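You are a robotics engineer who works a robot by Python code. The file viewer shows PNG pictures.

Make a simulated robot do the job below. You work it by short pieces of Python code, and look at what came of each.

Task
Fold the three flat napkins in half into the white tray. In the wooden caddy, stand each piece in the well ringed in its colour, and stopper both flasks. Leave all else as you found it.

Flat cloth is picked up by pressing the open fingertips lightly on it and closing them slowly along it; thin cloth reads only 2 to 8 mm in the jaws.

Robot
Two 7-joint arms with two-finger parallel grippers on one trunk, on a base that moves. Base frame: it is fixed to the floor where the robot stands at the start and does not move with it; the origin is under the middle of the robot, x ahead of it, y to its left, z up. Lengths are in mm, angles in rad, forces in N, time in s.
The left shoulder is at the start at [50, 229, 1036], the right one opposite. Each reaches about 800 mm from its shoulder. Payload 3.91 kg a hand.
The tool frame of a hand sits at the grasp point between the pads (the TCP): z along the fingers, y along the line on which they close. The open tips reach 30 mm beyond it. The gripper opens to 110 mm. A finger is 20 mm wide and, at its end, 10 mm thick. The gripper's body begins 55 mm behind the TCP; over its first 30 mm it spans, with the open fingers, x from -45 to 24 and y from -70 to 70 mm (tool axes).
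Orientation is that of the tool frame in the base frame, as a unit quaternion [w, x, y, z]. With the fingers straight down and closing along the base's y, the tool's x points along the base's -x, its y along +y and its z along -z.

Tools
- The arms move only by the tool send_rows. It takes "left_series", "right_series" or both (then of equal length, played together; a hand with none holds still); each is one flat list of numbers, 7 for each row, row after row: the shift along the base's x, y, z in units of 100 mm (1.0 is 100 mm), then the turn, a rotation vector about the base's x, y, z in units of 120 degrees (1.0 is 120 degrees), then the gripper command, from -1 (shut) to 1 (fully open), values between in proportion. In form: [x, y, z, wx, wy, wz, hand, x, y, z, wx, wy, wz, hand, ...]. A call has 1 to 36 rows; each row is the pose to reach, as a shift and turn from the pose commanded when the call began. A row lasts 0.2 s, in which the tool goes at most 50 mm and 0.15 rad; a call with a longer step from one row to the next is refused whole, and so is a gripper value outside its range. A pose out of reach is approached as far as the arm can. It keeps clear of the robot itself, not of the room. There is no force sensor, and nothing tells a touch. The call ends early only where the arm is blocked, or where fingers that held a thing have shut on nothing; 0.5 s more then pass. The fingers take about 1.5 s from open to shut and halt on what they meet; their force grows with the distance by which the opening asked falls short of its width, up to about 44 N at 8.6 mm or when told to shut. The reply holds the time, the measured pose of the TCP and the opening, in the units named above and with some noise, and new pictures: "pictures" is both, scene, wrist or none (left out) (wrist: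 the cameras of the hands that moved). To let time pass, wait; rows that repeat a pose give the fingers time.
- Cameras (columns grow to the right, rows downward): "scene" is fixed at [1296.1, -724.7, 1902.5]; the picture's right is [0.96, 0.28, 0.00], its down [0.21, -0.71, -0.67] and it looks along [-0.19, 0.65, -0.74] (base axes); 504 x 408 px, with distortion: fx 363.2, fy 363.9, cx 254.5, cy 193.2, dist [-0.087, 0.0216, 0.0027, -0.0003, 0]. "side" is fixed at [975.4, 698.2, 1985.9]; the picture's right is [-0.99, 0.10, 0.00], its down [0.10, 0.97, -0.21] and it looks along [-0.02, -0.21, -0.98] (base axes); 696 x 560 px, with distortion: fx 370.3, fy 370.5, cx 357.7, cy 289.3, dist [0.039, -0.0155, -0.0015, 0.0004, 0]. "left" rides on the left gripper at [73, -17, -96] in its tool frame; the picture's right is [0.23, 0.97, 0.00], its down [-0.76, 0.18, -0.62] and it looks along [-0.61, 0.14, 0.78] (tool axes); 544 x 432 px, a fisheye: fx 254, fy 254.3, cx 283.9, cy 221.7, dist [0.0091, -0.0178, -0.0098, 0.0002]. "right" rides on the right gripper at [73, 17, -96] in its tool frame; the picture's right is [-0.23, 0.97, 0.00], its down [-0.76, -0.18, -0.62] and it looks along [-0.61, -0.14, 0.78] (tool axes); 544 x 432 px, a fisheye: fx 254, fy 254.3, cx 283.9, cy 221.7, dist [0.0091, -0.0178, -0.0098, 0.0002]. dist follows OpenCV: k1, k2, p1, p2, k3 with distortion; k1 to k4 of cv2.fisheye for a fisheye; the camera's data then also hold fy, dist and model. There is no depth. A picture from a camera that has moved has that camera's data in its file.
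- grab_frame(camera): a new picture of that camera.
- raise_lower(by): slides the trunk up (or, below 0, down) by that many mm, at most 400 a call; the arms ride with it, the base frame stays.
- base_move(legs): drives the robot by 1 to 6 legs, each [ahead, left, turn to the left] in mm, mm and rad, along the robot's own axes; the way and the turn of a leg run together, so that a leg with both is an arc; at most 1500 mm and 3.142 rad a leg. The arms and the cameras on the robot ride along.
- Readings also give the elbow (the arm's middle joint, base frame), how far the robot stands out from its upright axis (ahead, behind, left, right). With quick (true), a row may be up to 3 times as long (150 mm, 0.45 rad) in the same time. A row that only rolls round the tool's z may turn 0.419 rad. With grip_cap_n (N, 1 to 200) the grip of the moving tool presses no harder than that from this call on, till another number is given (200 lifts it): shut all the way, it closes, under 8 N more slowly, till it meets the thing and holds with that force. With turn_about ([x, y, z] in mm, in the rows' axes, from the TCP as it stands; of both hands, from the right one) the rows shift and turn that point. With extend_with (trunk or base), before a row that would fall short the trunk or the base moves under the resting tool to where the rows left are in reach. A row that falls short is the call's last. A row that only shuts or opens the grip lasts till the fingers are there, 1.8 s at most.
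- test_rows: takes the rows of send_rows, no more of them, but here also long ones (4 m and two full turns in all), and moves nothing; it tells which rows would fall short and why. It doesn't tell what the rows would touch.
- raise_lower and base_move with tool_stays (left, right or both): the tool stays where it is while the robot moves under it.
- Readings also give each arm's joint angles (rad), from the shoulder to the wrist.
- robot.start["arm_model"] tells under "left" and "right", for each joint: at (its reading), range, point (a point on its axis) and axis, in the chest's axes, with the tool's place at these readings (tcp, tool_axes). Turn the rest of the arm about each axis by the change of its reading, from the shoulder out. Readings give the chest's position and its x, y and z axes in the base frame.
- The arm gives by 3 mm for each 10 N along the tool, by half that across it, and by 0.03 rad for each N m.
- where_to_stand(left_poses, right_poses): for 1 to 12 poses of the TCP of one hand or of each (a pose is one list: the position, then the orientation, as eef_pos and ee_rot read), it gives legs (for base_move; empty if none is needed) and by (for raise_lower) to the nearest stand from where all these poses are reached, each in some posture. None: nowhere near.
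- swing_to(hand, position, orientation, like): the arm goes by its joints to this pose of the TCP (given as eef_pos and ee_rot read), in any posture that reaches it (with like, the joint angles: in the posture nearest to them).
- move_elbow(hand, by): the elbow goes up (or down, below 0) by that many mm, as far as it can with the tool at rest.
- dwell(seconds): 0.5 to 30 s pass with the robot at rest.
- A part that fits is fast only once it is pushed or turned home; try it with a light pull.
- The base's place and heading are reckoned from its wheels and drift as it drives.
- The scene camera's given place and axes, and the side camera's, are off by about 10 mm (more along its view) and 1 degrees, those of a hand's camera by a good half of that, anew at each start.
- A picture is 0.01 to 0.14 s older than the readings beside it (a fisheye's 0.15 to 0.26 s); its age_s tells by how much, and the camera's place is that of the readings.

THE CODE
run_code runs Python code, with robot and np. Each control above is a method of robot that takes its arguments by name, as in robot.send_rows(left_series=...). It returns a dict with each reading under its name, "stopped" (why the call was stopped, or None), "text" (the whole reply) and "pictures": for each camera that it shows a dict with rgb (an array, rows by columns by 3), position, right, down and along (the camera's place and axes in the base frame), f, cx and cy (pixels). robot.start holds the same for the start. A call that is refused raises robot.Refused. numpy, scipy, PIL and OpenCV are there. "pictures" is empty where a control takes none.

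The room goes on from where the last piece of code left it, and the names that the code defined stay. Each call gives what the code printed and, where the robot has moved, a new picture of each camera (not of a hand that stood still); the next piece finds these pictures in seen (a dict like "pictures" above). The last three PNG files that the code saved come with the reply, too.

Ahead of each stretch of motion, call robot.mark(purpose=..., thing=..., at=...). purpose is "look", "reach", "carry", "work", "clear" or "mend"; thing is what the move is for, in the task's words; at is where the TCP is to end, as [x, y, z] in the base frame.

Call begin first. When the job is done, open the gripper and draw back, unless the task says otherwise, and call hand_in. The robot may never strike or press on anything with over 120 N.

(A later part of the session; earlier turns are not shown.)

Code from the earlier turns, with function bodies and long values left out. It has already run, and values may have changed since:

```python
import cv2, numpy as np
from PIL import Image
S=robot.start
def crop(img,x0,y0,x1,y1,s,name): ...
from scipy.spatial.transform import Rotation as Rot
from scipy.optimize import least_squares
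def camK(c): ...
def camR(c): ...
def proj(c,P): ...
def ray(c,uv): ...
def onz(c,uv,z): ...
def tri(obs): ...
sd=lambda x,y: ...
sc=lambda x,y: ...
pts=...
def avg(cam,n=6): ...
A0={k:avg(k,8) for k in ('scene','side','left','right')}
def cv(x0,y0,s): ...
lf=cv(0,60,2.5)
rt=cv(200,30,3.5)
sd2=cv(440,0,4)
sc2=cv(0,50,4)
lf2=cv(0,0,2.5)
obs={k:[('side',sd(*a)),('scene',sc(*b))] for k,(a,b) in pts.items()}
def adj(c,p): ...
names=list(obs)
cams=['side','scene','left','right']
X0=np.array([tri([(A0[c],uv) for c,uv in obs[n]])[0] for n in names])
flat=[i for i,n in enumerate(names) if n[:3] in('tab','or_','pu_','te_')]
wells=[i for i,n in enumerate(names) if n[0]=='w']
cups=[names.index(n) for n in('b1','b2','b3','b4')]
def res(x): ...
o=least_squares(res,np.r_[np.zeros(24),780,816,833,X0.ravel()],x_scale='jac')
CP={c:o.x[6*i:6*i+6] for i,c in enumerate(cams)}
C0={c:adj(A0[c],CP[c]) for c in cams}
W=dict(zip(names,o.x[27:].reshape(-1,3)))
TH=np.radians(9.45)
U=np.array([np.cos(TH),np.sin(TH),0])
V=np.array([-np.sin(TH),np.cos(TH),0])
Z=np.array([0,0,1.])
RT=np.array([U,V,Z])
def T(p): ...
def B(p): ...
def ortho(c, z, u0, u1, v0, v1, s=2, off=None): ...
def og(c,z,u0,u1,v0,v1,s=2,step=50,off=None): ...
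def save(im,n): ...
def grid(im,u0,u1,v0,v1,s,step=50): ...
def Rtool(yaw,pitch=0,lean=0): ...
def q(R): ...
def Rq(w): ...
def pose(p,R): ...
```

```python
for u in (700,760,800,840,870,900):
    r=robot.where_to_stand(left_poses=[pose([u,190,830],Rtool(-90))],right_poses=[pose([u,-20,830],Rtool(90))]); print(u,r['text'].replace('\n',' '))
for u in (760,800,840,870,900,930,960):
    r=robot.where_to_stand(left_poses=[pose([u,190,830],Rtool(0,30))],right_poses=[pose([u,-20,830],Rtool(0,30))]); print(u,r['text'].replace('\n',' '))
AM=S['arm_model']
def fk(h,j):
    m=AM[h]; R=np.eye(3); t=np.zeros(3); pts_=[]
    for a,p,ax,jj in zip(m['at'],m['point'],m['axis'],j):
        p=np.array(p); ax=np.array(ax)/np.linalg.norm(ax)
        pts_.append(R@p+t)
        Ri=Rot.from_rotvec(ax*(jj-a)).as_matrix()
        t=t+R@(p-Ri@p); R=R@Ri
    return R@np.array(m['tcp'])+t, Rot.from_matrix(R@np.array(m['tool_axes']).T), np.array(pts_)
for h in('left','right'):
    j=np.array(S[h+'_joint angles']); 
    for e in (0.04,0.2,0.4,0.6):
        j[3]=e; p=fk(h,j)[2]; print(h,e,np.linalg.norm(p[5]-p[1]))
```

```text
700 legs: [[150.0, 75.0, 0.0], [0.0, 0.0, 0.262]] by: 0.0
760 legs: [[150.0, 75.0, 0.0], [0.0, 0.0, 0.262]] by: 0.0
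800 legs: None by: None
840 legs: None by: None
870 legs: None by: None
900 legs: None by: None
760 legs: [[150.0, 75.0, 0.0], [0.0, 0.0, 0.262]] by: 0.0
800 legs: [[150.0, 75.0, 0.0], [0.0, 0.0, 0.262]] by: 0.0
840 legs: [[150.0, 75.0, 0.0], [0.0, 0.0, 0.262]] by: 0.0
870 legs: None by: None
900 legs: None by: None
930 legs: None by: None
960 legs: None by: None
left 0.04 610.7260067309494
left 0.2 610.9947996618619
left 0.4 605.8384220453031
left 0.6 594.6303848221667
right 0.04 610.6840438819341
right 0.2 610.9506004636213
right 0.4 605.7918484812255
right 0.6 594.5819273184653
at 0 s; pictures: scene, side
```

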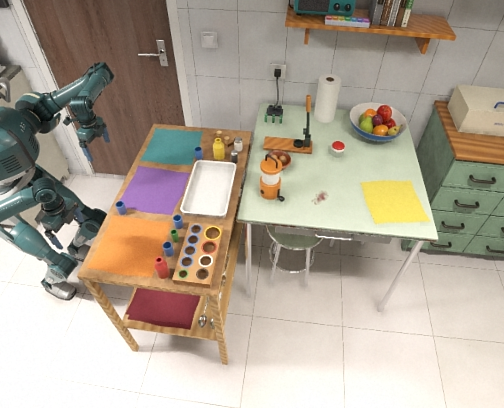

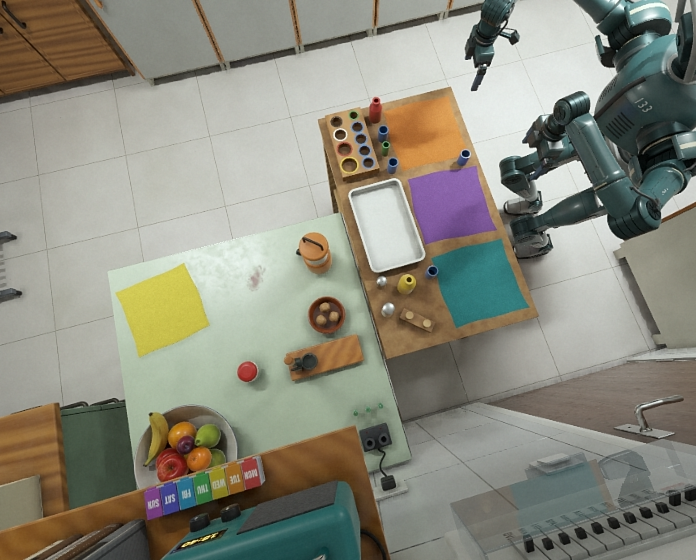

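```python
def r_(x):
    xc,zc,a,b=x
    return np.r_[proj(C0['side'],[xc,-a,zc])[0]-sd2(290,715),proj(C0['scene'],[xc,-b,zc])[0]-sc2(230,888),proj(C0['scene'],[xc,a,zc])[0]-sc2(362,718),proj(C0['side'],[xc,b,zc])[0]-sd2(332,950)]
o=least_squares(r_,[150,400,80,160]); print(o.x,o.fun)
xc,zc=o.x[:2]
for c,uv in (('left',lf2(778,47)),('left',lf2(495,11)),('side',sd2(240,670)),('side',sd2(283,905)),('scene',sc2(310,857)),('scene',sc2(420,660))):
    r=ray(C0[c],uv)[0][[0,2]]; r/=np.linalg.norm(r); d=np.array([xc,zc])-C0[c]['position'][[0,2]]
    print(c,abs(d[0]*r[1]-d[1]*r[0]))
# chest silhouette
for z in (850,900,950,1000,1050): print(z,onz(C0['side'],sd2(620,450),z),onz(C0['scene'],sc2(158,385),z))
print('shelf', T([525.7,-275.6,305.6]), T(onz(C0['left'],[lf2(640,236),lf2(900,255)],312)))
```

```text
[208.3 486.9  60.9 203.8] [-0.8  0.6  0.1  1.4 -0.4 -0.9  0.6 -1.3]
left 17.89176509530016
left 17.631821285791432
side 35.916083642096055
side 40.59207854061924
scene 49.323514239464885
scene 20.118008280203412
850 [[ 65.6 -90.3 850. ]] [[-28.7 202.3 850. ]]
900 [[105.4 -55.7 900. ]] [[ 33.8 158.3 900. ]]
950 [[145.2 -21.  950. ]] [[ 96.2 114.2 950. ]]
1000 [[ 184.9   13.6 1000. ]] [[ 158.7   70.2 1000. ]]
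1050 [[ 224.7   48.3 1050. ]] [[ 221.1   26.1 1050. ]]
shelf [ 473.3 -358.2  305.6] [[473.7 -18.1 312. ]
 [469.9 305.5 312. ]]
at 0 s; pictures: none, as the robot has not moved
```

```python
tg=(('left',lf2(778,47)),('left',lf2(495,11)),('side',sd2(240,670)),('side',sd2(283,905)),('scene',sc2(310,857)))
def r2(x):
    out=list(r_(x[:4])*4)
    for c,uv in tg:
        r=ray(C0[c],uv)[0][[0,2]]; r/=np.linalg.norm(r); d=x[:2]-C0[c]['position'][[0,2]]
        out.append(abs(d[0]*r[1]-d[1]*r[0])-x[4])
    return out
o=least_squares(r2,[170,450,80,180,45]); print(o.x,o.fun)
for z in (400,450,500): print(z,onz(C0['left'],[lf2(728,38),lf2(822,51),lf2(445,8),lf2(535,13)],z))
for z in (400,450,500): print(z,onz(C0['side'],[sd2(240,650),sd2(245,715),sd2(283,885),sd2(290,950)],z))
```

```text
[177.6 436.1  86.8 186.8  42.6] [ 0.9  1.7  5.   8.7  2.5 -0.7  7.  -5.8 -2.1 -2.4 -1.   3.8  1.8]
400 [[ 215.7  108.4  400. ]
 [ 204.1  203.8  400. ]
 [ 207.1 -199.8  400. ]
 [ 214.2  -94.4  400. ]]
450 [[ 223.2  108.8  450. ]
 [ 212.4  197.4  450. ]
 [ 215.2 -177.5  450. ]
 [ 221.8  -79.6  450. ]]
500 [[ 230.7  109.2  500. ]
 [ 220.7  191.1  500. ]
 [ 223.3 -155.2  500. ]
 [ 229.5  -64.7  500. ]]
400 [[ 201.8 -195.7  400. ]
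 [ 211.1 -113.2  400. ]
 [ 207.3   98.4  400. ]
 [ 214.3  175.6  400. ]]
450 [[ 225.9 -167.5  450. ]
 [ 234.9  -87.7  450. ]
 [ 231.2  117.2  450. ]
 [ 238.1  192.   450. ]]
500 [[ 250.  -139.4  500. ]
 [ 258.7  -62.2  500. ]
 [ 255.2  136.   500. ]
 [ 261.8  208.4  500. ]]
at 0 s; pictures: none, as the robot has not moved
```

```python
def ony(c,uv,y):
    r=ray(c,uv); t=(y-c['position'][1])/r[:,1]; return c['position']+r*t[:,None]
print(ony(C0['side'],[sd2(318,148),sd2(296,180),sd2(300,117),sd2(103,205),sd2(104,236),sd2(135,362)],-210)-S['right_eef_pos'])
print(ony(C0['scene'],[sc2(253,290),sc2(268,300),sc2(272,268)],112)-S['left_eef_pos'])
def rows_to(h,poses,cur):
    """poses: list of (base position, Rot, gap mm); cur: (position, Rot) commanded"""
    out=[]
    for p,R,g in poses:
        out+=list((np.array(p)-cur[0])/100)+list((R*cur[1].inv()).as_rotvec()/np.radians(120))+[float(np.clip(g/55-1,-1,1))]
    return [float(a) for a in out]
cur={h:(np.array(S[h+'_eef_pos']),Rq(S[h+'_ee_rot'])) for h in('left','right')}
unrot=Rot.from_euler('z',-TH)
for sep in (230,210,190,170):
  for pit in (0,-10,-20):
    r=robot.test_rows(left_series=rows_to('left',[([360,sep/2,830],unrot*Rtool(90,pit),50)],cur['left']),right_series=rows_to('right',[([360,-sep/2,830],unrot*Rtool(-90,pit),50)],cur['right']))
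    print(sep,pit,r['text'].replace('\n',' | ')[:400])
```

```text
[[-104.9   17.7  112.4]
 [ -99.7   17.7   86.3]
 [ -80.2   17.7  139.8]
 [  43.7   17.7   81.7]
 [  34.6   17.7   52.9]
 [ -32.2   17.7  -84.6]]
[[-101.2  -17.   106.2]
 [ -88.   -17.    97.2]
 [ -65.6  -17.   137.9]]
230 0 every row is in reach
230 -10 every row is in reach
230 -20 every row is in reach
210 0 every row is in reach
210 -10 every row is in reach
210 -20 every row is in reach
190 0 every row is in reach
190 -10 every row is in reach
190 -20 every row is in reach
170 0 every row is in reach
170 -10 every row is in reach
170 -20 every row is in reach
at 0 s; pictures: scene, side
```

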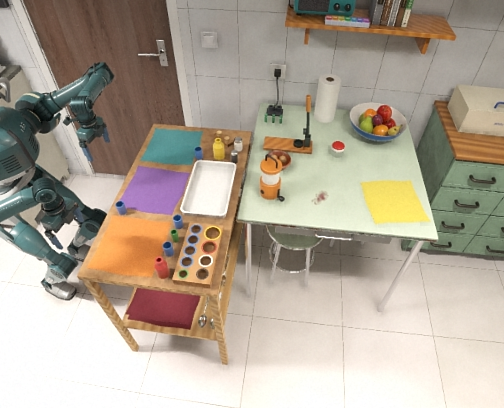

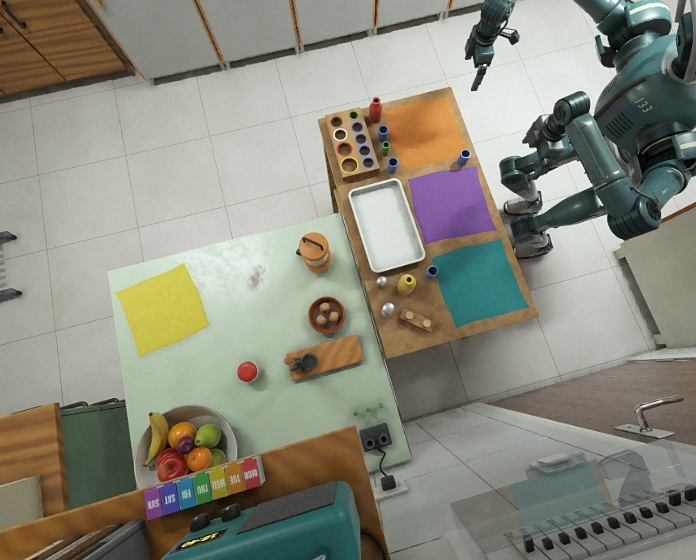

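```python
ST={'r':S}
def upd(r):
    ST['r']=r
    for h in('left','right'): cur[h]=(np.array(r[h+'_eef_pos'],float),Rq(r[h+'_ee_rot']))
def show(r=None):
    r=r or ST['r']
    print('t',r['time_s'],'stopped',r['stopped'],'base',r['robot x, y, heading'],'chest',r['chest position'])
    for h in('left','right'):
        R=Rq(r[h+'_ee_rot']).as_matrix()
        print(h,'T',T(r[h+'_eef_pos']),'gap',r[h+'_finger_gap'],'z',np.round(T(R[:,2]),3).tolist(),'y',np.round(T(R[:,1]),3).tolist(),'j',r[h+'_joint angles'],'elb',T(r[h+'_elbow']))
def drive(u,v,hd=0):
    x,y,a=ST['r']['robot x, y, heading']; d=B([u,v,0])[:2]-[x,y]; th=TH+np.radians(hd)-a
    c,s=np.cos(-a-th/2),np.sin(-a-th/2); k=1/np.sinc(th/2/np.pi)
    r=robot.base_move(legs=[[float(k*(c*d[0]-s*d[1])),float(k*(s*d[0]+c*d[1])),float(th)]]); upd(r); return r
robot.mark(purpose='reach',thing='purple napkin',at=[float(a) for a in B([608,160,816])])
r=drive(245,68); print(r['text']); show()
```

```text
time_s: 6.0
left_eef_pos: [541.6, 254.6, 1006.5]
left_ee_rot: [0.003, -0.063, 0.998, 0.0]
left_finger_gap: 109.9
left_joint angles: [2.023, 0.66, -1.592, 1.874, -1.157, 1.702, -1.901]
left_elbow: [394.0, 513.2, 1148.0]
right_eef_pos: [689.4, -86.4, 953.8]
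right_ee_rot: [0.003, -0.06, 0.998, -0.004]
right_finger_gap: 109.9
right_joint angles: [1.843, 0.756, -1.627, 1.557, -1.384, 1.709, -2.332]
right_elbow: [495.0, -311.0, 1100.0]
trunk travel left (down, up): [-256.0, 247.0]
robot x, y, heading: [166.0, 80.2, 0.117]
stands out: [550.0, 300.0, 460.0, 500.0]
chest position: [164.4, 78.1, 1036.3]
chest axes: [[0.9925, 0.1226, 0.0], [-0.1226, 0.9925, 0.0], [0.0, 0.0, 1.0]]
stopped in leg 1: the robot was blocked (the scanner: something stands in the base's way); the commanded pose is now the measured one
t 6.0 stopped stopped in leg 1: the robot was blocked (the scanner: something stands in the base's way); the commanded pose is now the measured one base [166.0, 80.2, 0.117] chest [164.4, 78.1, 1036.3]
left T [ 576.1  162.2 1006.5] gap 109.9 z [0.006, -0.001, -1.0] y [0.039, 0.999, -0.0] j [2.023, 0.66, -1.592, 1.874, -1.157, 1.702, -1.901] elb [ 472.9  441.5 1148. ]
right T [ 665.9 -198.4  953.8] gap 109.9 z [0.005, -0.009, -1.0] y [0.045, 0.999, -0.008] j [1.843, 0.756, -1.627, 1.557, -1.384, 1.709, -2.332] elb [ 437.2 -388.1 1100. ]
at 6 s; pictures: scene, right, left, side
```

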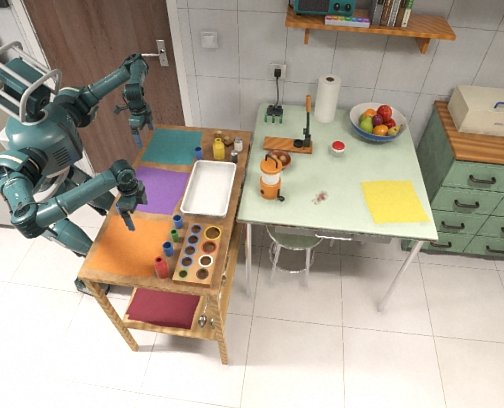

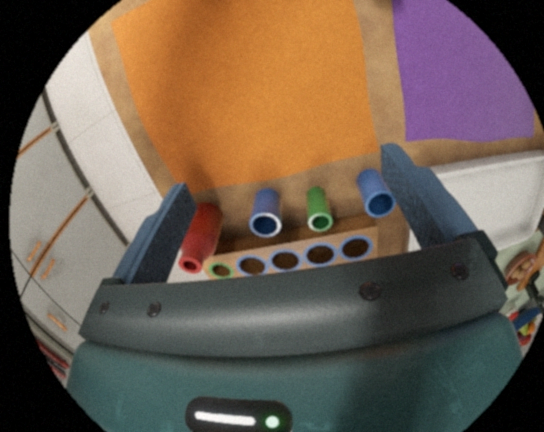

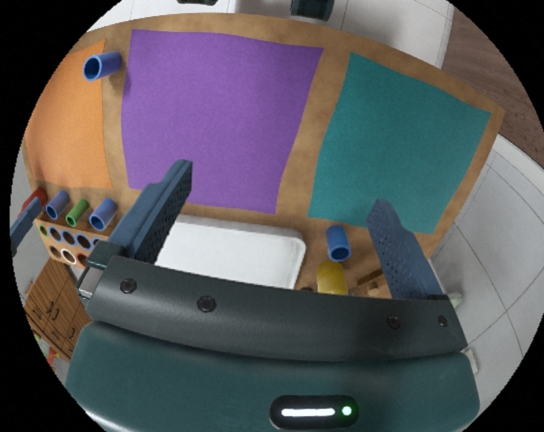

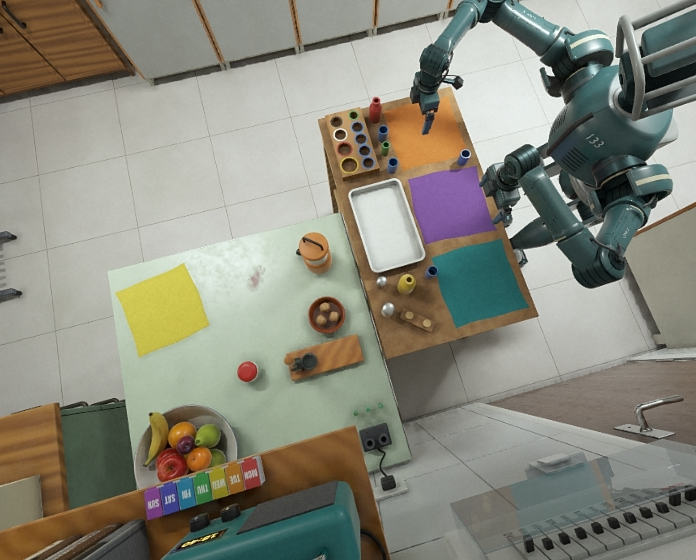

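```python
def wts(L=None,R=None):
    kw={}
    if L: kw['left_poses']=L
    if R: kw['right_poses']=R
    r=robot.where_to_stand(**kw)
    if r['legs'] is None: return None
    x,y,a=ST['r']['robot x, y, heading']
    for f,l,t in r['legs']:
        x+=f*np.cos(a+t/2)-l*np.sin(a+t/2); y+=f*np.sin(a+t/2)+l*np.cos(a+t/2); a+=t
    return T([x,y,0])[:2], round(float(np.degrees(a-TH)),1), r['by']
for u in (780,800,820,840,860,880,900,930,960):
    print(u,wts(R=[pose([u,60,840],Rtool(0))]), wts(L=[pose([u,60,840],Rtool(0))]))
print(wts(R=[pose([921,361,830],Rtool(30,35)),pose([906,-333,830],Rtool(-30,35))]))
print(wts(R=[pose([921,361,830],Rtool(30,50)),pose([906,-333,830],Rtool(-30,50))]))
print(wts(L=[pose([921,361,830],Rtool(30,50)),pose([906,-333,830],Rtool(-30,50))]))
```

```text
780 (array([102. ,  55.5]), 57.2, 0.0) (array([102. ,  55.5]), -62.7, 0.0)
800 (array([102. ,  55.5]), 57.2, 0.0) (array([102. ,  55.5]), -62.7, 0.0)
820 (array([105.6, 130.4]), 57.2, 0.0) (array([102. ,  55.5]), -62.7, 0.0)
840 (array([105.6, 130.4]), 57.2, 0.0) (array([102. ,  55.5]), -62.7, 0.0)
860 (array([105.6, 130.4]), 57.2, 0.0) (array([102. ,  55.5]), -62.7, 0.0)
880 (array([105.6, 130.4]), 57.2, 0.0) (array([102. ,  55.5]), -62.7, 0.0)
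900 (array([105.6, 130.4]), 57.2, 0.0) (array([1286.2, -301.7]), -2.7, 0.0)
930 None (array([1286.2, -301.7]), -2.7, 0.0)
960 None (array([1286.2, -301.7]), -2.7, 0.0)
(array([ 98.4, -19.5]), 87.3, 0.0)
(array([105.6, 130.4]), 57.2, -100.0)
(array([ 98.4, -19.5]), -62.7, -100.0)
at 6 s; pictures: scene, side
```

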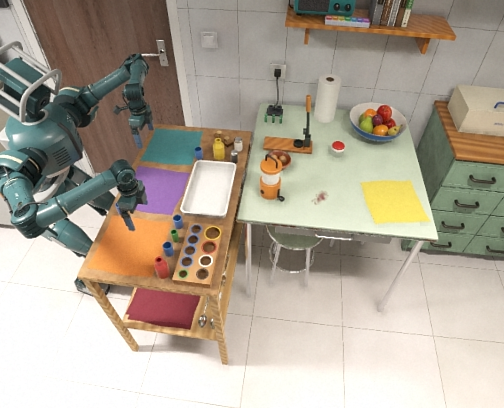

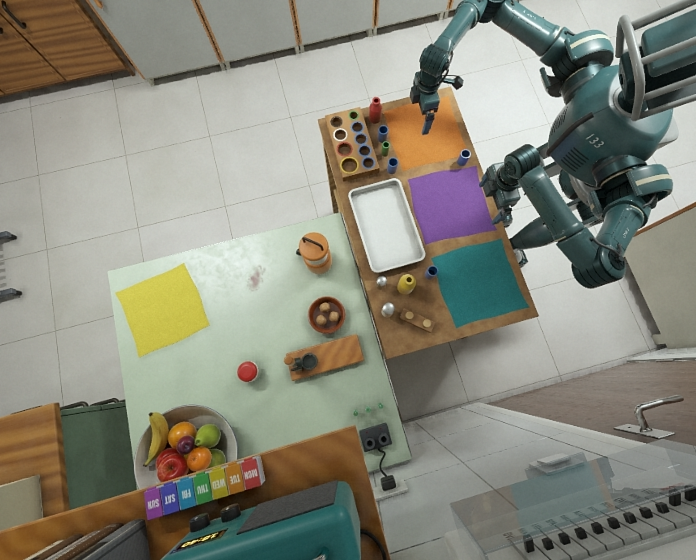

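```python
A1={k:avg(k,6) for k in ('left','right')}
crop(A1['left']['rgb'],10,10,280,290,4.5,'a.png')
crop(A1['left']['rgb'],260,10,530,310,4,'b.png')
crop(A1['right']['rgb'],90,0,544,300,3,'c.png')
```

```text
at 6 s; pictures: a.png, b.png, c.png
```

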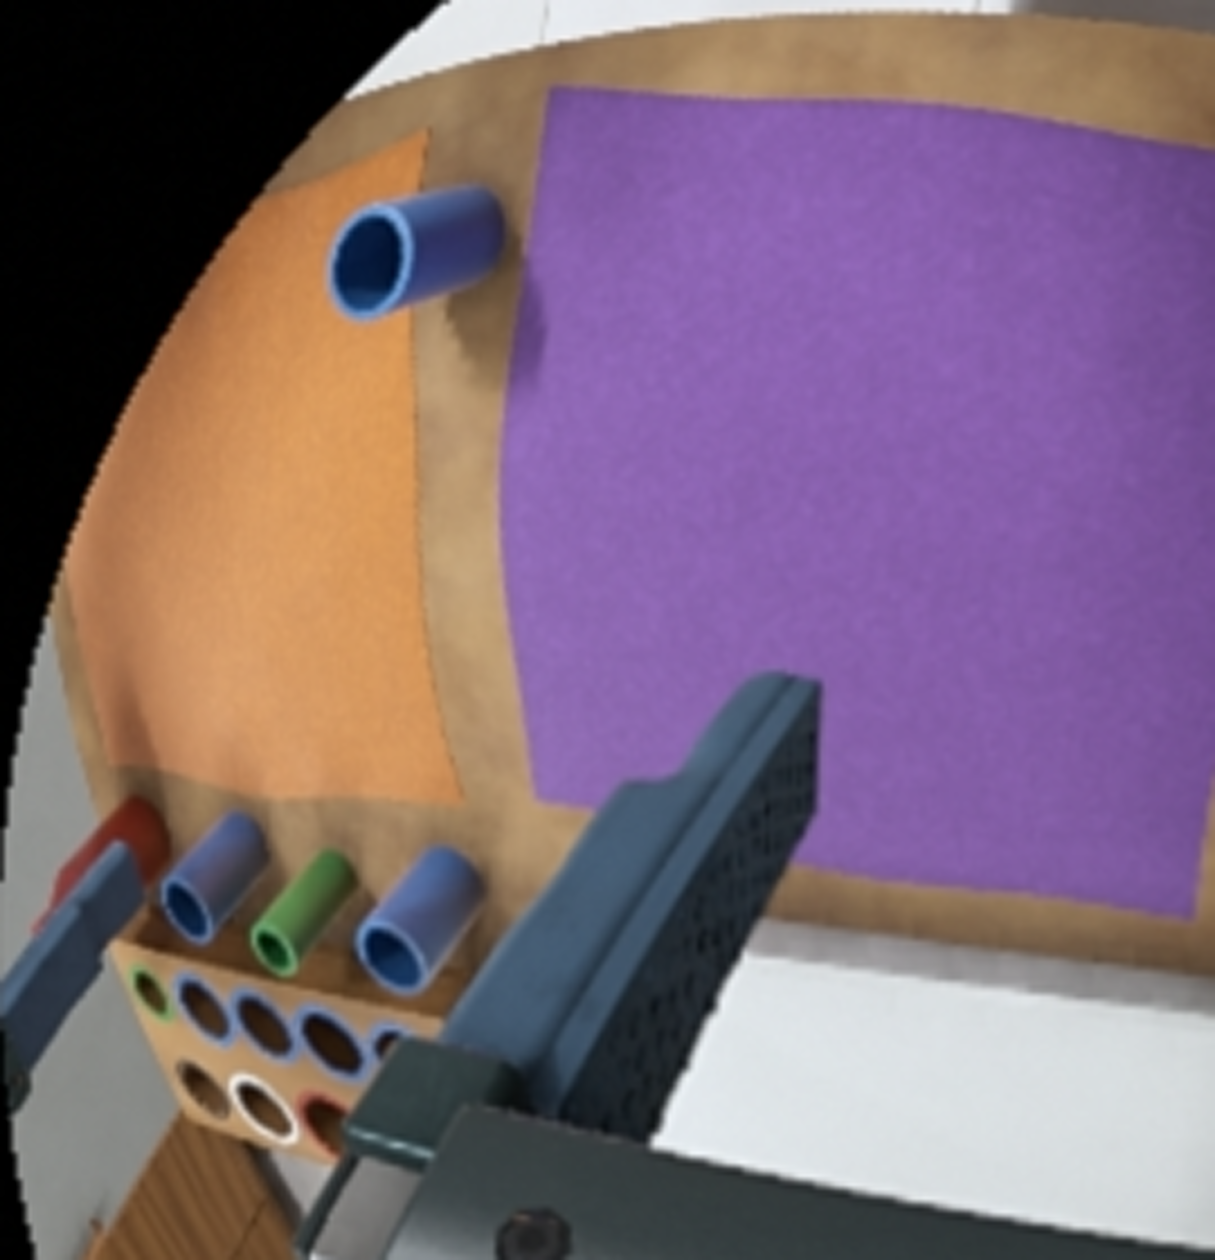

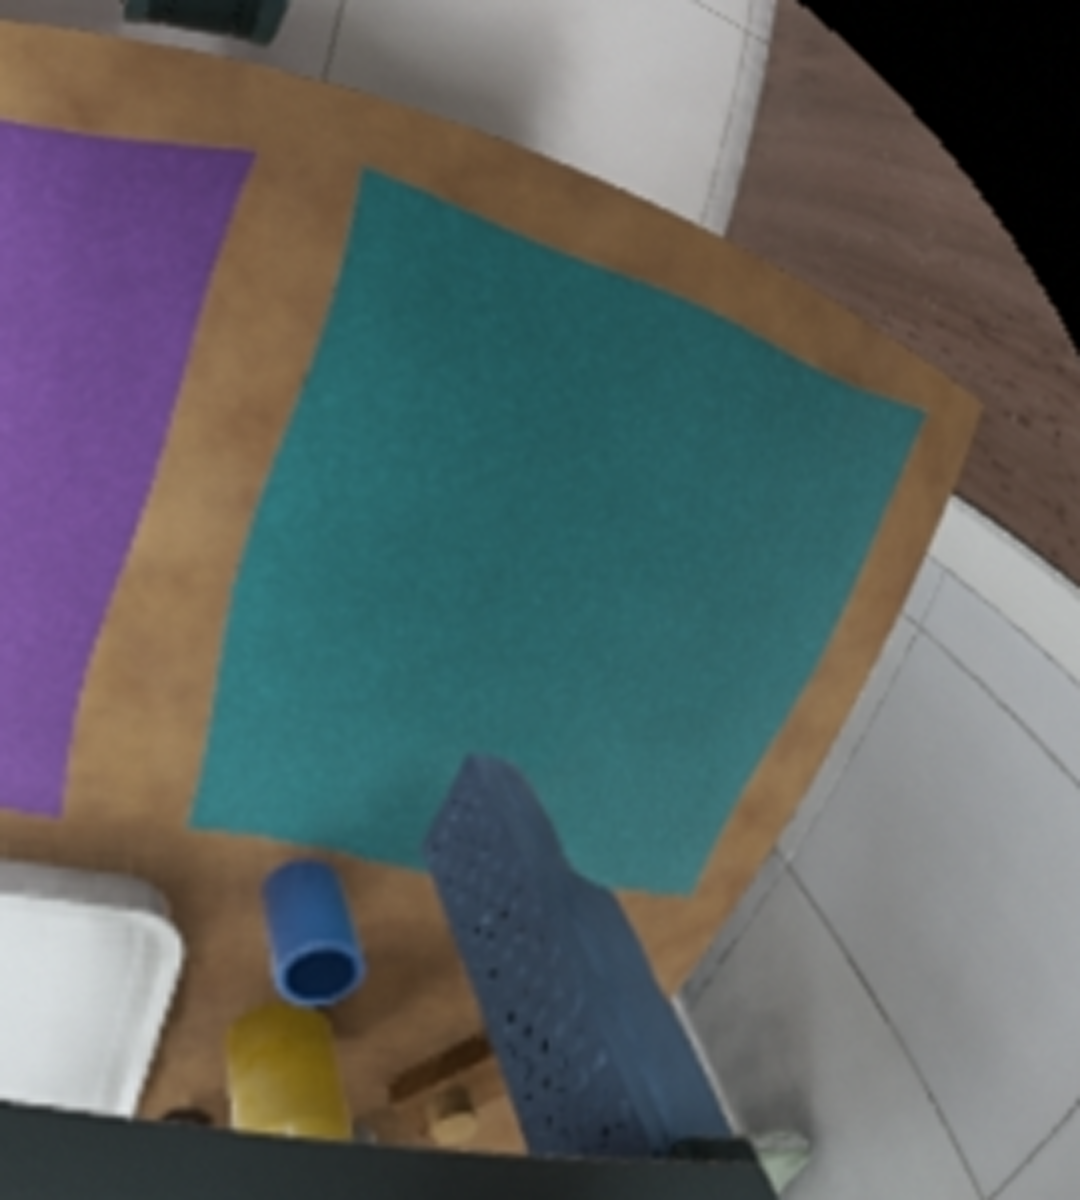

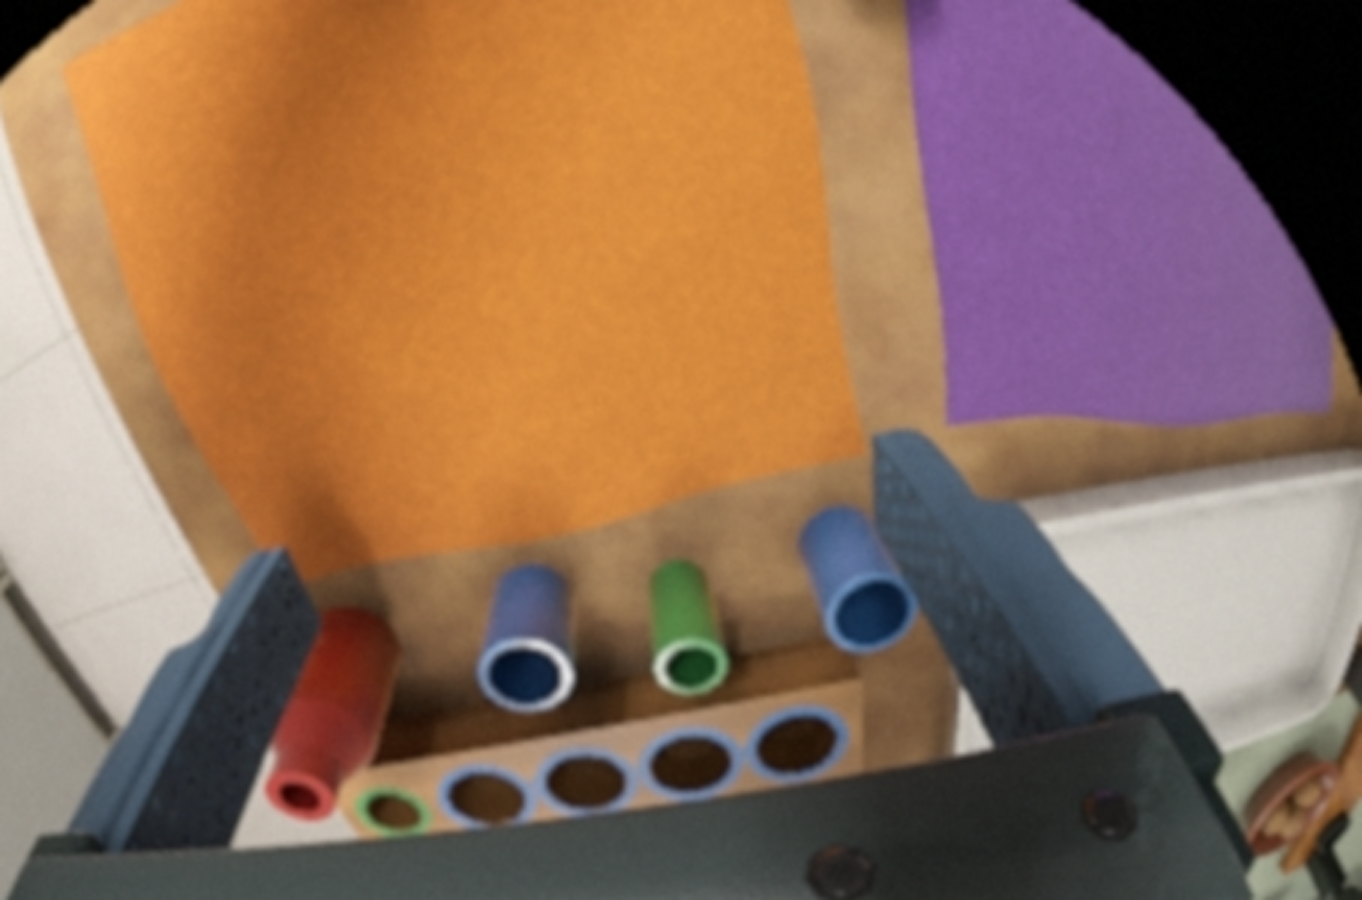

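```python
VIEWS=[]
def addview(name,c,stand,ob,r=None,tips=None):
    v=dict(name=name,c=c,stand=stand,ob=ob,tips=tips or [])
    if name in('left','right'):
        r=r or ST['r']; v['tool']=(np.array(r[name+'_eef_pos'],float),Rq(r[name+'_ee_rot'])); v['gap']=r[name+'_finger_gap']
    VIEWS.append(v); return v
for cn in cams: addview(cn,A0[cn],0,{n:uv for n in obs for c,uv in obs[n] if c==cn},S)
a_=cv(10,10,4.5); b_=cv(260,10,4); c_=cv(90,0,3)
addview('left',A1['left'],1,dict(or_nl=a_(430,125),pu_nr=a_(549,86),or_fl=a_(465,803),pu_fr=a_(537,799),pu_fl=a_(1193,919),b1=a_(369,261),b2=a_(391,958),b3=a_(186,908),green=a_(274,947),
   wg=a_(150,992),wb1=a_(204,1008),wb2=a_(264,1024),wb3=a_(331,1044),wk=a_(203,1090),ww=a_(263,1108),pu_nl=b_(257,151),te_nr=b_(363,166),te_nl=b_(929,411),tab_nl=b_(982,402),te_fl=b_(693,895),te_fr=b_(189,827),b4=b_(318,974)),
   tips=[((1,-1),a_(820,683)),((-1,-1),a_(818,805)),((1,1),b_(470,754)),((-1,1),b_(424,850))])
addview('right',A1['right'],1,dict(or_nr=c_(64,69),or_fl=c_(866,455),pu_fr=c_(948,424),pu_fl=c_(1331,410),b2=c_(870,613),green=c_(691,665),b3=c_(526,674),red=c_(300,795),wg=c_(393,811),wb1=c_(485,797),wb2=c_(586,781),wb3=c_(690,763),wb4=c_(797,741)),
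   tips=[((1,-1),c_(285,549)),((-1,-1),c_(318,615)),((1,1),c_(873,437)),((-1,1),c_(876,505))])
CAL=dict(mount={k:np.zeros(6) for k in cams},stand={0:np.zeros(3)},W=dict(W))
def mounted(c,m):
    R=camR(c); d=dict(c); d['position']=c['position']+m[:3]@R
    R2=Rot.from_rotvec(m[3:]).as_matrix().T@R
    d['right'],d['down'],d['along']=R2; return d
def rigid(c,t,rv,about):
    R=Rot.from_rotvec(rv).as_matrix(); d=dict(c); d['position']=R@(c['position']-about)+about+t
    for k in('right','down','along'): d[k]=R@c[k]
    return d
PIV=B([700,0,800])
def wcam(v,mount,stand,e=None):
    c=mounted(v['c'],mount[v['name']])
    if 'tool' in v:
        if e is not None: c=rigid(c,e[:3],e[3:],v['tool'][0])
        s=stand[v['stand']]; c=rigid(c,np.array([s[0],s[1],0]),[0,0,s[2]],PIV)
    return c
def BA(verbose=True):
    nm=sorted({n for v in VIEWS for n in v['ob']}); ix={n:i for i,n in enumerate(nm)}
    sts=sorted({v['stand'] for v in VIEWS}-{0}); hv=[v for v in VIEWS if 'tool' in v]
    for n in nm:
        if n not in CAL['W']: CAL['W'][n]=tri([(wcam(v,CAL['mount'],{**{s:np.zeros(3) for s in sts},**CAL['stand']}),v['ob'][n]) for v in VIEWS if n in v['ob']])[0]
    groups=[[ix[n] for n in nm if n[:3] in('tab','or_','pu_','te_')],[ix[n] for n in nm if n[0]=='w'],[ix[n] for n in('b1','b2','b3','b4')]]
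    def unpack(x):
        mount={k:x[6*i:6*i+6] for i,k in enumerate(cams)}; o=24
        stand={0:np.zeros(3)}
        for s in sts: stand[s]=x[o:o+3]; o+=3
        E={}
        for v in hv: E[id(v)]=x[o:o+6]; o+=6
        return mount,stand,E,x[o:o+5],x[o+5:].reshape(-1,3)
    def res(x,rep=False):
        mount,stand,E,g,X=unpack(x); r=[]
        for v in VIEWS:
            c=wcam(v,mount,stand,E.get(id(v))); ns=list(v['ob'])
            if ns:
                d=proj(c,X[[ix[n] for n in ns]])-np.array([v['ob'][n] for n in ns]); r.append(d.ravel()/0.5)
                if rep: print(v['name'],v['stand'],'rms',round(float(np.sqrt((d**2).mean())),2),'worst',ns[int(np.argmax(np.abs(d).max(1)))],round(float(np.abs(d).max()),1),'e',E[id(v)][:3] if 'tool' in v else '')
            if v['tips']:
                Pt=v['tool'][0]+v['tool'][1].apply([[s[0]*g[3],s[1]*v['gap']/2,g[4]] for s,uv in v['tips']])
                d=proj(mounted(v['c'],mount[v['name']]),Pt)-np.array([uv for s,uv in v['tips']]); r.append(d.ravel()/0.8)
                if rep: print('  tips',d.ravel())
            if 'tool' in v: r+=[E[id(v)][:3]/2.0,E[id(v)][3:]/0.004]
        for i,k in enumerate(cams):
            sp,sr=(8,0.012) if i<2 else (4,0.008); r+=[mount[k][:3]/sp,mount[k][3:]/sr]
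        for s in sts: r.append(stand[s]/[20,20,0.03])
        for gi,(G,sg) in enumerate(zip(groups,(0.7,.3,.3))): r.append((X[G,2]-g[gi])/sg)
        r.append([(g[3]-10)/1,(g[4]-30)/0.7])
        return np.concatenate(r)
    x0=np.concatenate([CAL['mount'][k] for k in cams]+[CAL['stand'].get(s,np.zeros(3)) for s in sts]+[v.get('e',np.zeros(6)) for v in hv]+[[786,821,838,10,30]]+[CAL['W'][n] for n in nm])
    o=least_squares(res,x0,x_scale='jac',loss='soft_l1',f_scale=2,max_nfev=25)
    mount,stand,E,g,X=unpack(o.x)
    CAL.update(mount=mount,stand=stand,g=g); CAL['W'].update(dict(zip(nm,X)))
    for v in hv: v['e']=E[id(v)]
    if verbose:
        res(o.x,True)
        with np.printoptions(precision=4): print(mount,stand,g)
BA()
for n,p in CAL['W'].items(): print(n,T(p),end='; ')
```

```text
side 0 rms 0.28 worst tab_fr 1.1 e 
scene 0 rms 0.31 worst tab_fr 1.0 e 
left 0 rms 0.21 worst or_nr 0.5 e [1.2 0.  0.5]
right 0 rms 0.4 worst or_nl 0.8 e [-1.6  0.6 -0.5]
left 1 rms 0.21 worst or_nl 0.7 e [ 1.9  0.  -0.4]
  tips [ 0.   0.6 -0.4 -0.8 -0.1  1.   0.6 -1.4]
right 1 rms 0.18 worst or_fl 0.6 e [-2.  -0.1  0.5]
  tips [ 0.2 -0.8  0.4  0.5 -0.1 -1.  -0.5  4.1]
{'side': array([ 5.0017, -1.1725, 11.1949,  0.0064,  0.003 , -0.0019]), 'scene': array([  8.3697,   1.8693, -18.5012,   0.0016,  -0.0037,  -0.0081]), 'left': array([-0.5629, -2.3973,  1.0853,  0.0078, -0.0027,  0.0043]), 'right': array([ 1.6295,  3.8941, 10.0337, -0.0137,  0.0025, -0.0145])} {0: array([0., 0., 0.]), 1: array([-2.9079, -1.1026, -0.001 ])} [781.9931 815.191  832.5087   8.4663  29.8373]
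tab_nr [ 461.8 -388.   781.6]; tab_nl [455.8 502.2 781.8]; tab_fl [968.1 506.4 781.8]; tab_fr [ 973.8 -387.   781.5]; or_nr [ 483.3 -351.9  782. ]; or_fr [ 729.5 -351.6  782. ]; or_fl [ 730.4 -106.5  782.3]; pu_fr [723.2 -70.8 782.2]; pu_fl [734.3 175.7 782.2]; pu_nl [485.1 190.3 781.9]; te_nr [481.  222.5 782. ]; te_nl [475.2 469.5 782.2]; te_fl [723.6 472.9 782.1]; b1 [519.9 -85.3 832.4]; b2 [ 767.5 -121.7  832.5]; b3 [ 765.2 -248.1  832.6]; b4 [752.7 278.9 832.5]; green [ 772.8 -188.5  835.6]; red [ 768.4 -333.9  873.5]; yellow [843.7 298.2 881.9]; st1 [864.  396.7 815.6]; st2 [818.2 434.5 815.4]; wg [ 846.8 -343.8  815.2]; wb1 [ 846.4 -295.3  815.2]; wb2 [ 846.2 -246.8  815.1]; wb3 [ 846.1 -199.1  815.2]; wb4 [ 844.8 -150.8  815.1]; wk [ 913.  -334.6  815.3]; ww [ 912.1 -281.6  815.2]; wr [ 912.3 -223.7  815.2]; wy [ 912.1 -159.6  815.2]; pep [920.5 271.5 840.4]; salt [924.1 361.4 842.1]; or_nl [ 480.3 -104.7  782.2]; pu_nr [473.9 -57.2 782.2]; te_fr [730.9 226.4 781.8];
at 6 s; pictures: none, as the robot has not moved
```

```python
from scipy.spatial.transform import Slerp
GAP={'left':110.,'right':110.}; STAND=[1]; HOFF={'left':np.zeros(3),'right':np.zeros(3)}
def told(h,pt):
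    """true table coordinates -> told base coordinates"""
    s=CAL['stand'][STAND[0]]; p=B(pt)
    return Rot.from_rotvec([0,0,-s[2]]).apply(p-PIV-[s[0],s[1],0])+PIV-B(HOFF[h])
def true(h,pb):
    s=CAL['stand'][STAND[0]]
    return T(Rot.from_rotvec([0,0,s[2]]).apply(np.array(pb)+B(HOFF[h])-PIV)+PIV+[s[0],s[1],0])
def wp(h,pt,R,g=None,step=42): return dict(p=told(h,pt),R=R,g=g,step=step)
def tipwp(h,tip,R,g=None,step=42,d=30): return wp(h,np.array(tip,float)-T(R.apply([0,0,d])),R,g,step)
def plan(wps,ease=(True,True),astep=0.135):
    hs=list(wps); n=len(wps[hs[0]]); K={}
    for h in hs:
        P=[cur[h][0]];Rs=[cur[h][1]];G=[GAP[h]]
        for w in wps[h]: P.append(w['p']);Rs.append(w['R']);G.append(G[-1] if w['g'] is None else w['g'])
        K[h]=(np.array(P),Rs,np.array(G,float))
    dur=[max(max(np.linalg.norm(K[h][0][i+1]-K[h][0][i])/wps[h][i]['step'],(K[h][1][i+1]*K[h][1][i].inv()).magnitude()/astep,abs(K[h][2][i+1]-K[h][2][i])/14,1e-3) for h in hs) for i in range(n)]
    kn=np.r_[0,np.cumsum(dur)]; N=int(np.ceil(kn[-1]+0.5*ease[0]+0.5*ease[1]-1e-6)); N=max(N,1)
    w=np.ones(N)
    if N>2:
        if ease[0]: w[0]=.5
        if ease[1]: w[-1]=.5
    ts=np.clip(np.cumsum(w)/w.sum()*kn[-1],0,kn[-1]); out={}
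    for h in hs:
        P,Rs,G=K[h]; sl=Slerp(kn,Rot.concatenate(Rs))
        out[h]=[(np.array([np.interp(t,kn,P[:,k]) for k in range(3)]),sl(t),float(np.interp(t,kn,G))) for t in ts]
    return out
def play(pl,test=False,sync=True,**kw):
    N=len(next(iter(pl.values()))); r=None
    if test:
        if N>36: pl={h:[p[i] for i in np.linspace(0,N-1,36).round().astype(int)] for h,p in pl.items()}
        t=robot.test_rows(**{h+'_series':rows_to(h,p,cur[h]) for h,p in pl.items()})['text']; print(N,'rows:',t); return 'every row is in reach' in t
    for i in range(0,N,36):
        r=robot.send_rows(**{h+'_series':rows_to(h,p[i:i+36],cur[h]) for h,p in pl.items()},pictures='none',**kw); ST['r']=r
        for h,p in pl.items():
            l=p[i:i+36][-1]; GAP[h]=l[2]; cur[h]=(l[0],l[1])
            print(h,'meas-cmd',T(np.array(r[h+'_eef_pos'])-l[0]),'rot',np.round(T((Rq(r[h+'_ee_rot'])*l[1].inv()).as_rotvec()),3).tolist(),'gap',r[h+'_finger_gap'],'at',true(h,r[h+'_eef_pos']))
        if r['stopped']:
            print('STOPPED',r['stopped']); upd(r); raise RuntimeError('stopped')
    return r
def go(test=False,ease=(True,True),kw={},**wps): return play(plan(wps,ease),test,**kw)
def mark(p,t,at,h='right'): robot.mark(purpose=p,thing=t,at=[float(a) for a in told(h,at)])
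ZT=782
def Rnap(h,rot=0,lean=0,pit=-8):
    R=Rtool(90 if h=='left' else -90,pit)
    return Rot.from_rotvec(Z*np.radians(rot))*Rot.from_rotvec(-V*np.radians(lean))*R
PIN={'left':np.array([610,153.5]),'right':np.array([600,-46.5])}
w={h:[tipwp(h,[*PIN[h],ZT+45],Rnap(h,-2.8),56)] for h in PIN}
if go(test=True,**w):
    mark('reach','purple napkin',[*PIN['right'],ZT+30]); go(**w); show()
```

```text
13 rows: every row is in reach
left meas-cmd [-0.1 -0.1 -0. ] rot [-0.0, 0.004, 0.0] gap 55.4 at [610.1 157.6 856.7]
right meas-cmd [-0.3  0.2 -0.4] rot [0.002, -0.002, -0.003] gap 55.7 at [599.5 -50.4 856.3]
t 9.1 stopped None base [166.0, 80.2, 0.117] chest [164.3, 78.2, 1037.0]
left T [613.  158.1 856.7] gap 55.4 z [-0.011, -0.139, -0.99] y [-0.999, 0.049, 0.004] j [1.829, 0.698, -1.866, 1.881, -1.356, 1.267, -0.45] elb [ 485.3  450.3 1095. ]
right T [602.6 -49.9 856.3] gap 55.7 z [0.01, 0.141, -0.99] y [0.999, -0.052, 0.002] j [1.721, 0.59, -1.728, 1.85, -1.428, 1.332, -0.325] elb [ 474.6 -347.6 1073.9]
at 9 s; pictures: scene, right, left, side
```

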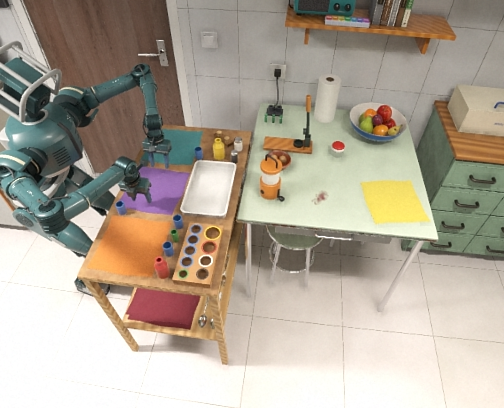

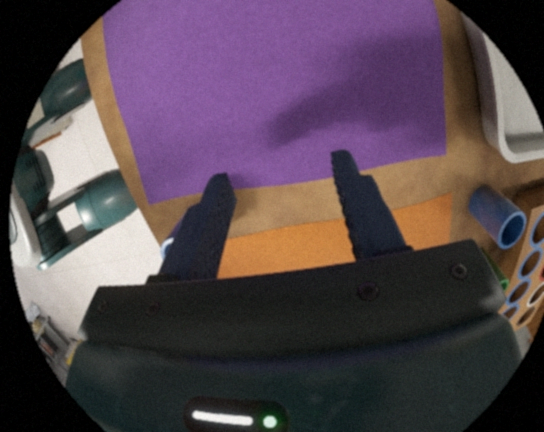

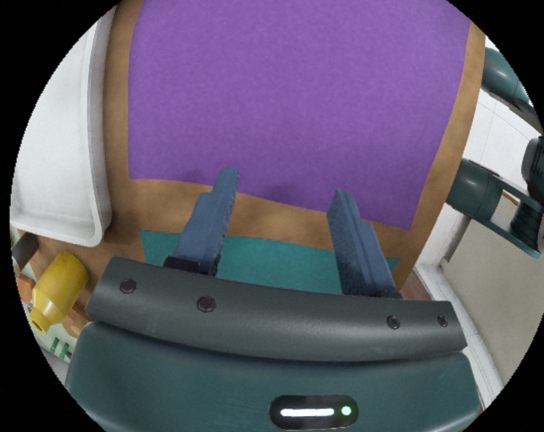

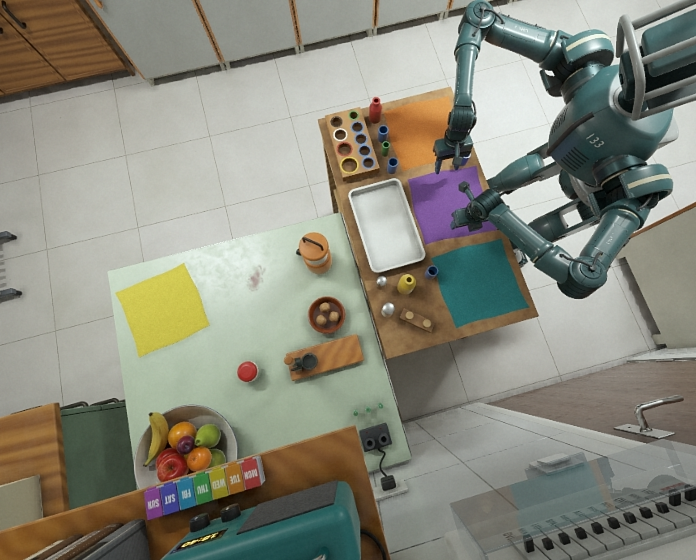

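```python
A2={k:avg(k,5) for k in ('left','right')}
def corner(c,uv,win=4):
    g=c['rgb'].astype(np.float32); best=None
    x,y=int(round(uv[0])),int(round(uv[1])); pa=g[max(y-6,0):y+7,max(x-6,0):x+7].reshape(-1,3)
    ax=np.linalg.svd(pa-pa.mean(0),full_matrices=False)[2][0]
    im=np.ascontiguousarray(g@ax).astype(np.float32)
    p=np.array([[uv]],np.float32); cv2.cornerSubPix(im,p,(win,win),(-1,-1),(3,40,0.01)); return tuple(map(float,p[0,0]))
def hc(h,c,r=None):
    r=r or ST['r']
    return wcam(dict(name=h,c=c,stand=STAND[0],tool=(np.array(r[h+'_eef_pos'],float),None)),CAL['mount'],CAL['stand'],np.r_[B(HOFF[h]),0,0,0])
for h in A2:
    c=hc(h,A2[h])
    for n in(['pu_fl','pu_nl','te_fr','te_nr'] if h=='left' else ['pu_fr','pu_nr','or_fl']):
        p=proj(c,CAL['W'][n])[0]; k=corner(A2[h],p); print(h,n,p,np.array(k),T(onz(c,k,ZT))[0]-T(CAL['W'][n]))
crop(A2['left']['rgb'],100,130,440,300,4,'a.png'); crop(A2['right']['rgb'],130,110,540,290,3.4,'b.png')
```

```text
left pu_fl [128.8 176.8] [128.5 178. ] [ 0.5  1.2 -0.2]
left pu_nl [409. 231.] [409.2 230.9] [-0.1 -0.1  0.1]
left te_fr [138.1 229.2] [138.7 229.7] [-0.7  0.3  0.2]
left te_nr [399.4 258.8] [400.1 257.5] [-0.1 -1.6  0. ]
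right pu_fr [446.1 152.6] [445.5 154.5] [-0.5 -1.6 -0.2]
right pu_nr [148.1 205.7] [148.9 204.5] [ 1.3  0.8 -0.2]
right or_fl [452.4 191.5] [451.6 192.6] [-0.6 -1.1 -0.3]
at 9 s; pictures: a.png, b.png
```

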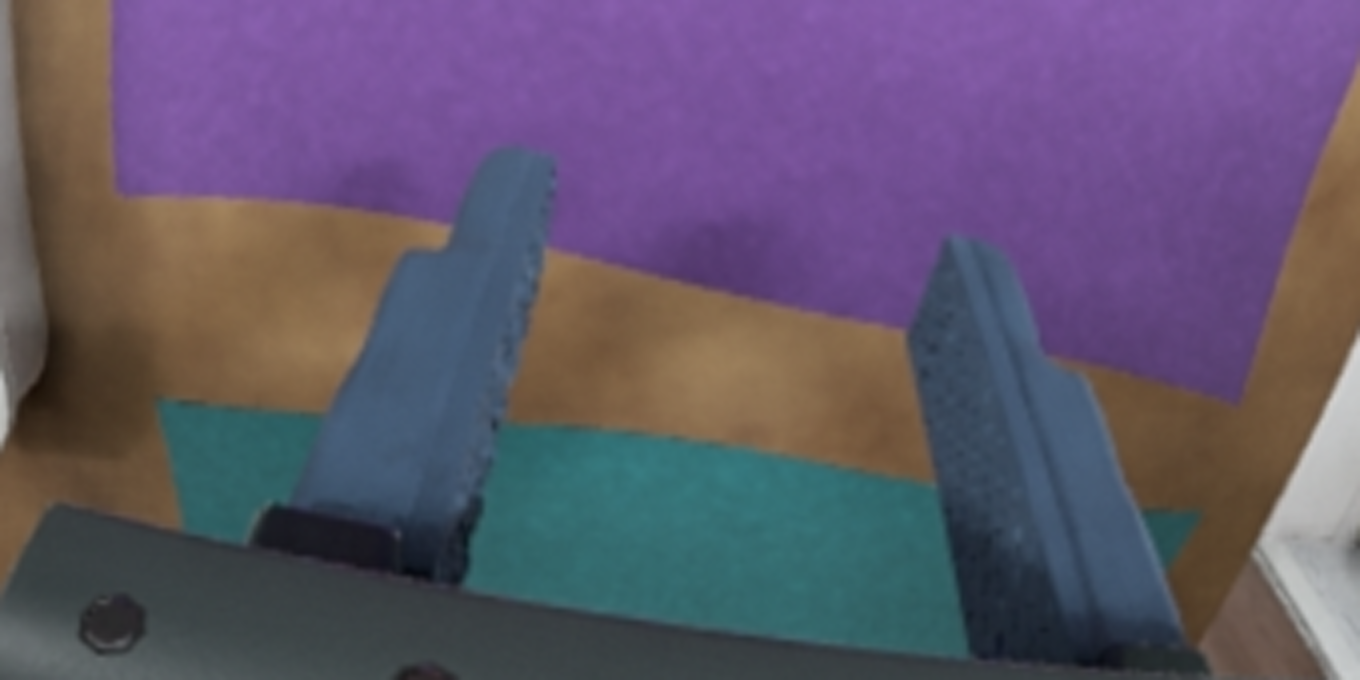

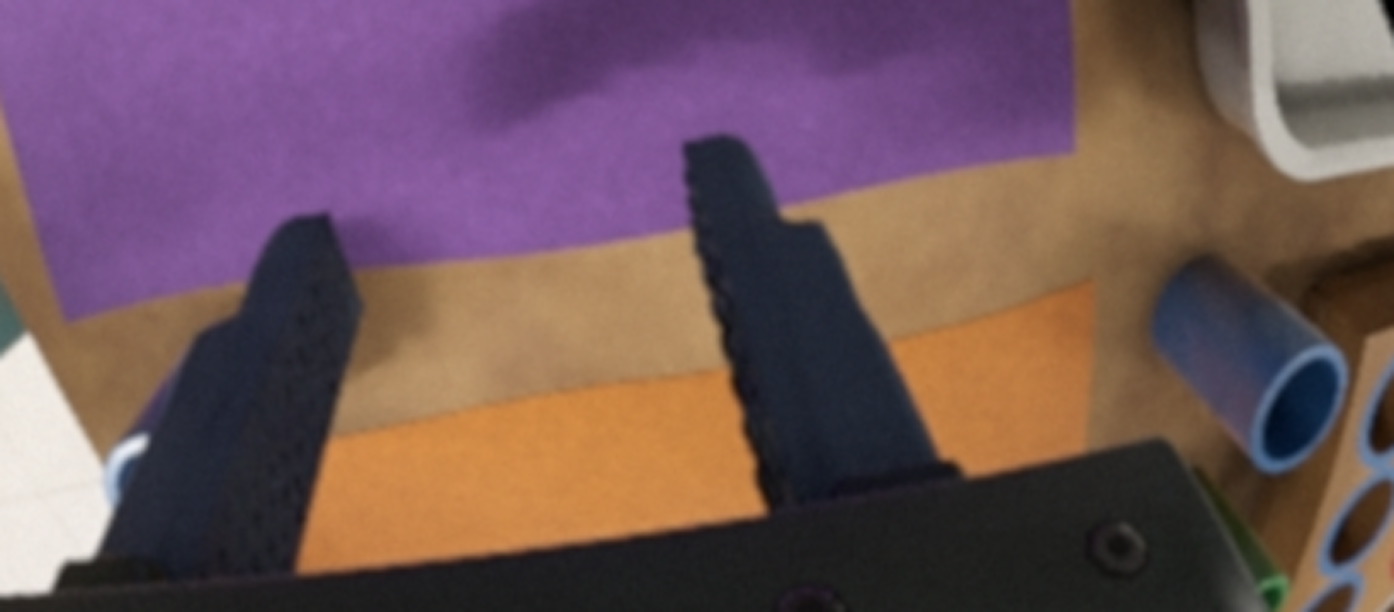

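```python
a_=cv(100,130,4); b_=cv(130,110,3.4)
addview('left',A2['left'],1,dict(pu_fl=a_(117,195),pu_nl=a_(1240,406),te_fr=a_(157,400),te_nr=a_(1204,511)),tips=[((1,-1),a_(556,157)),((1,1),a_(948,236)),((-1,1),a_(907,333))])
addview('right',A2['right'],1,dict(pu_fr=b_(1075,153),pu_nr=b_(65,323),or_fl=b_(1095,280),b2=b_(1297,407)),tips=[((1,-1),b_(327,212)),((-1,-1),b_(363,303)),((1,1),b_(683,142))])
BA()
mark('reach','purple napkin',[*PIN['right'],ZT+30])
go(**{h:[tipwp(h,[*PIN[h],ZT+9],Rnap(h,-2.8),56,step=20),tipwp(h,[*PIN[h],ZT+0],Rnap(h,-2.8),56,step=5)] for h in PIN}); show()
```

```text
side 0 rms 0.29 worst tab_fr 1.1 e 
scene 0 rms 0.32 worst tab_fr 1.0 e 
left 0 rms 0.21 worst or_nr 0.5 e [ 1.1  0.2 -0.1]
right 0 rms 0.44 worst pu_fr 1.0 e [-1.4  0.5 -0.3]
left 1 rms 0.23 worst or_nl 0.7 e [ 1.5 -0.1 -0.9]
  tips [-0.3 -0.1 -0.7 -0.6  0.1  0.2  0.5 -1.5]
right 1 rms 0.14 worst or_fl 0.5 e [-1.8 -0.5  0.5]
  tips [-0.9 -0.2 -0.3  1.7 -0.6 -0.5 -1.   5.6]
left 1 rms 0.26 worst te_nr 0.5 e [ 0.9 -0.1 -0.5]
  tips [ 0.8  0.6 -0.5  0.5  0.2  0.2]
right 1 rms 0.22 worst pu_fr 0.4 e [-0.7  0.7  1.4]
  tips [ 1.7 -0.6  1.  -1.3  0.3 -0.1]
{'side': array([ 4.8304, -1.0938, 11.5157,  0.0064,  0.0027, -0.0015]), 'scene': array([  8.3675,   2.1397, -18.2935,   0.0015,  -0.0035,  -0.0079]), 'left': array([-0.3683, -2.4757,  1.3292,  0.006 , -0.0036,  0.0057]), 'right': array([ 2.1177,  3.0255, 10.2374, -0.0155,  0.0024, -0.0153])} {0: array([0., 0., 0.]), 1: array([-2.6152, -1.1448, -0.0008])} [781.5579 814.8357 831.8768   8.7386  29.8309]
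left meas-cmd [-0.5 -0.6  4.2] rot [0.002, -0.005, 0.002] gap 55.2 at [609.7 157.1 815.9]
right meas-cmd [-1.2  0.   2. ] rot [0.003, -0.004, -0.0] gap 55.7 at [598.6 -50.6 813.7]
t 10.4 stopped None base [166.0, 80.2, 0.117] chest [163.4, 78.0, 1037.2]
left T [612.3 157.7 815.9] gap 55.2 z [-0.002, -0.137, -0.991] y [-0.999, 0.047, -0.005] j [1.751, 0.689, -1.902, 1.881, -1.447, 1.196, -0.433] elb [ 490.2  448.5 1075.9]
right T [601.4 -50.  813.7] gap 55.7 z [0.011, 0.142, -0.99] y [0.999, -0.049, 0.004] j [1.641, 0.583, -1.773, 1.845, -1.517, 1.262, -0.319] elb [ 477.7 -346.  1052.1]
at 10 s; pictures: scene, right, left, side
```

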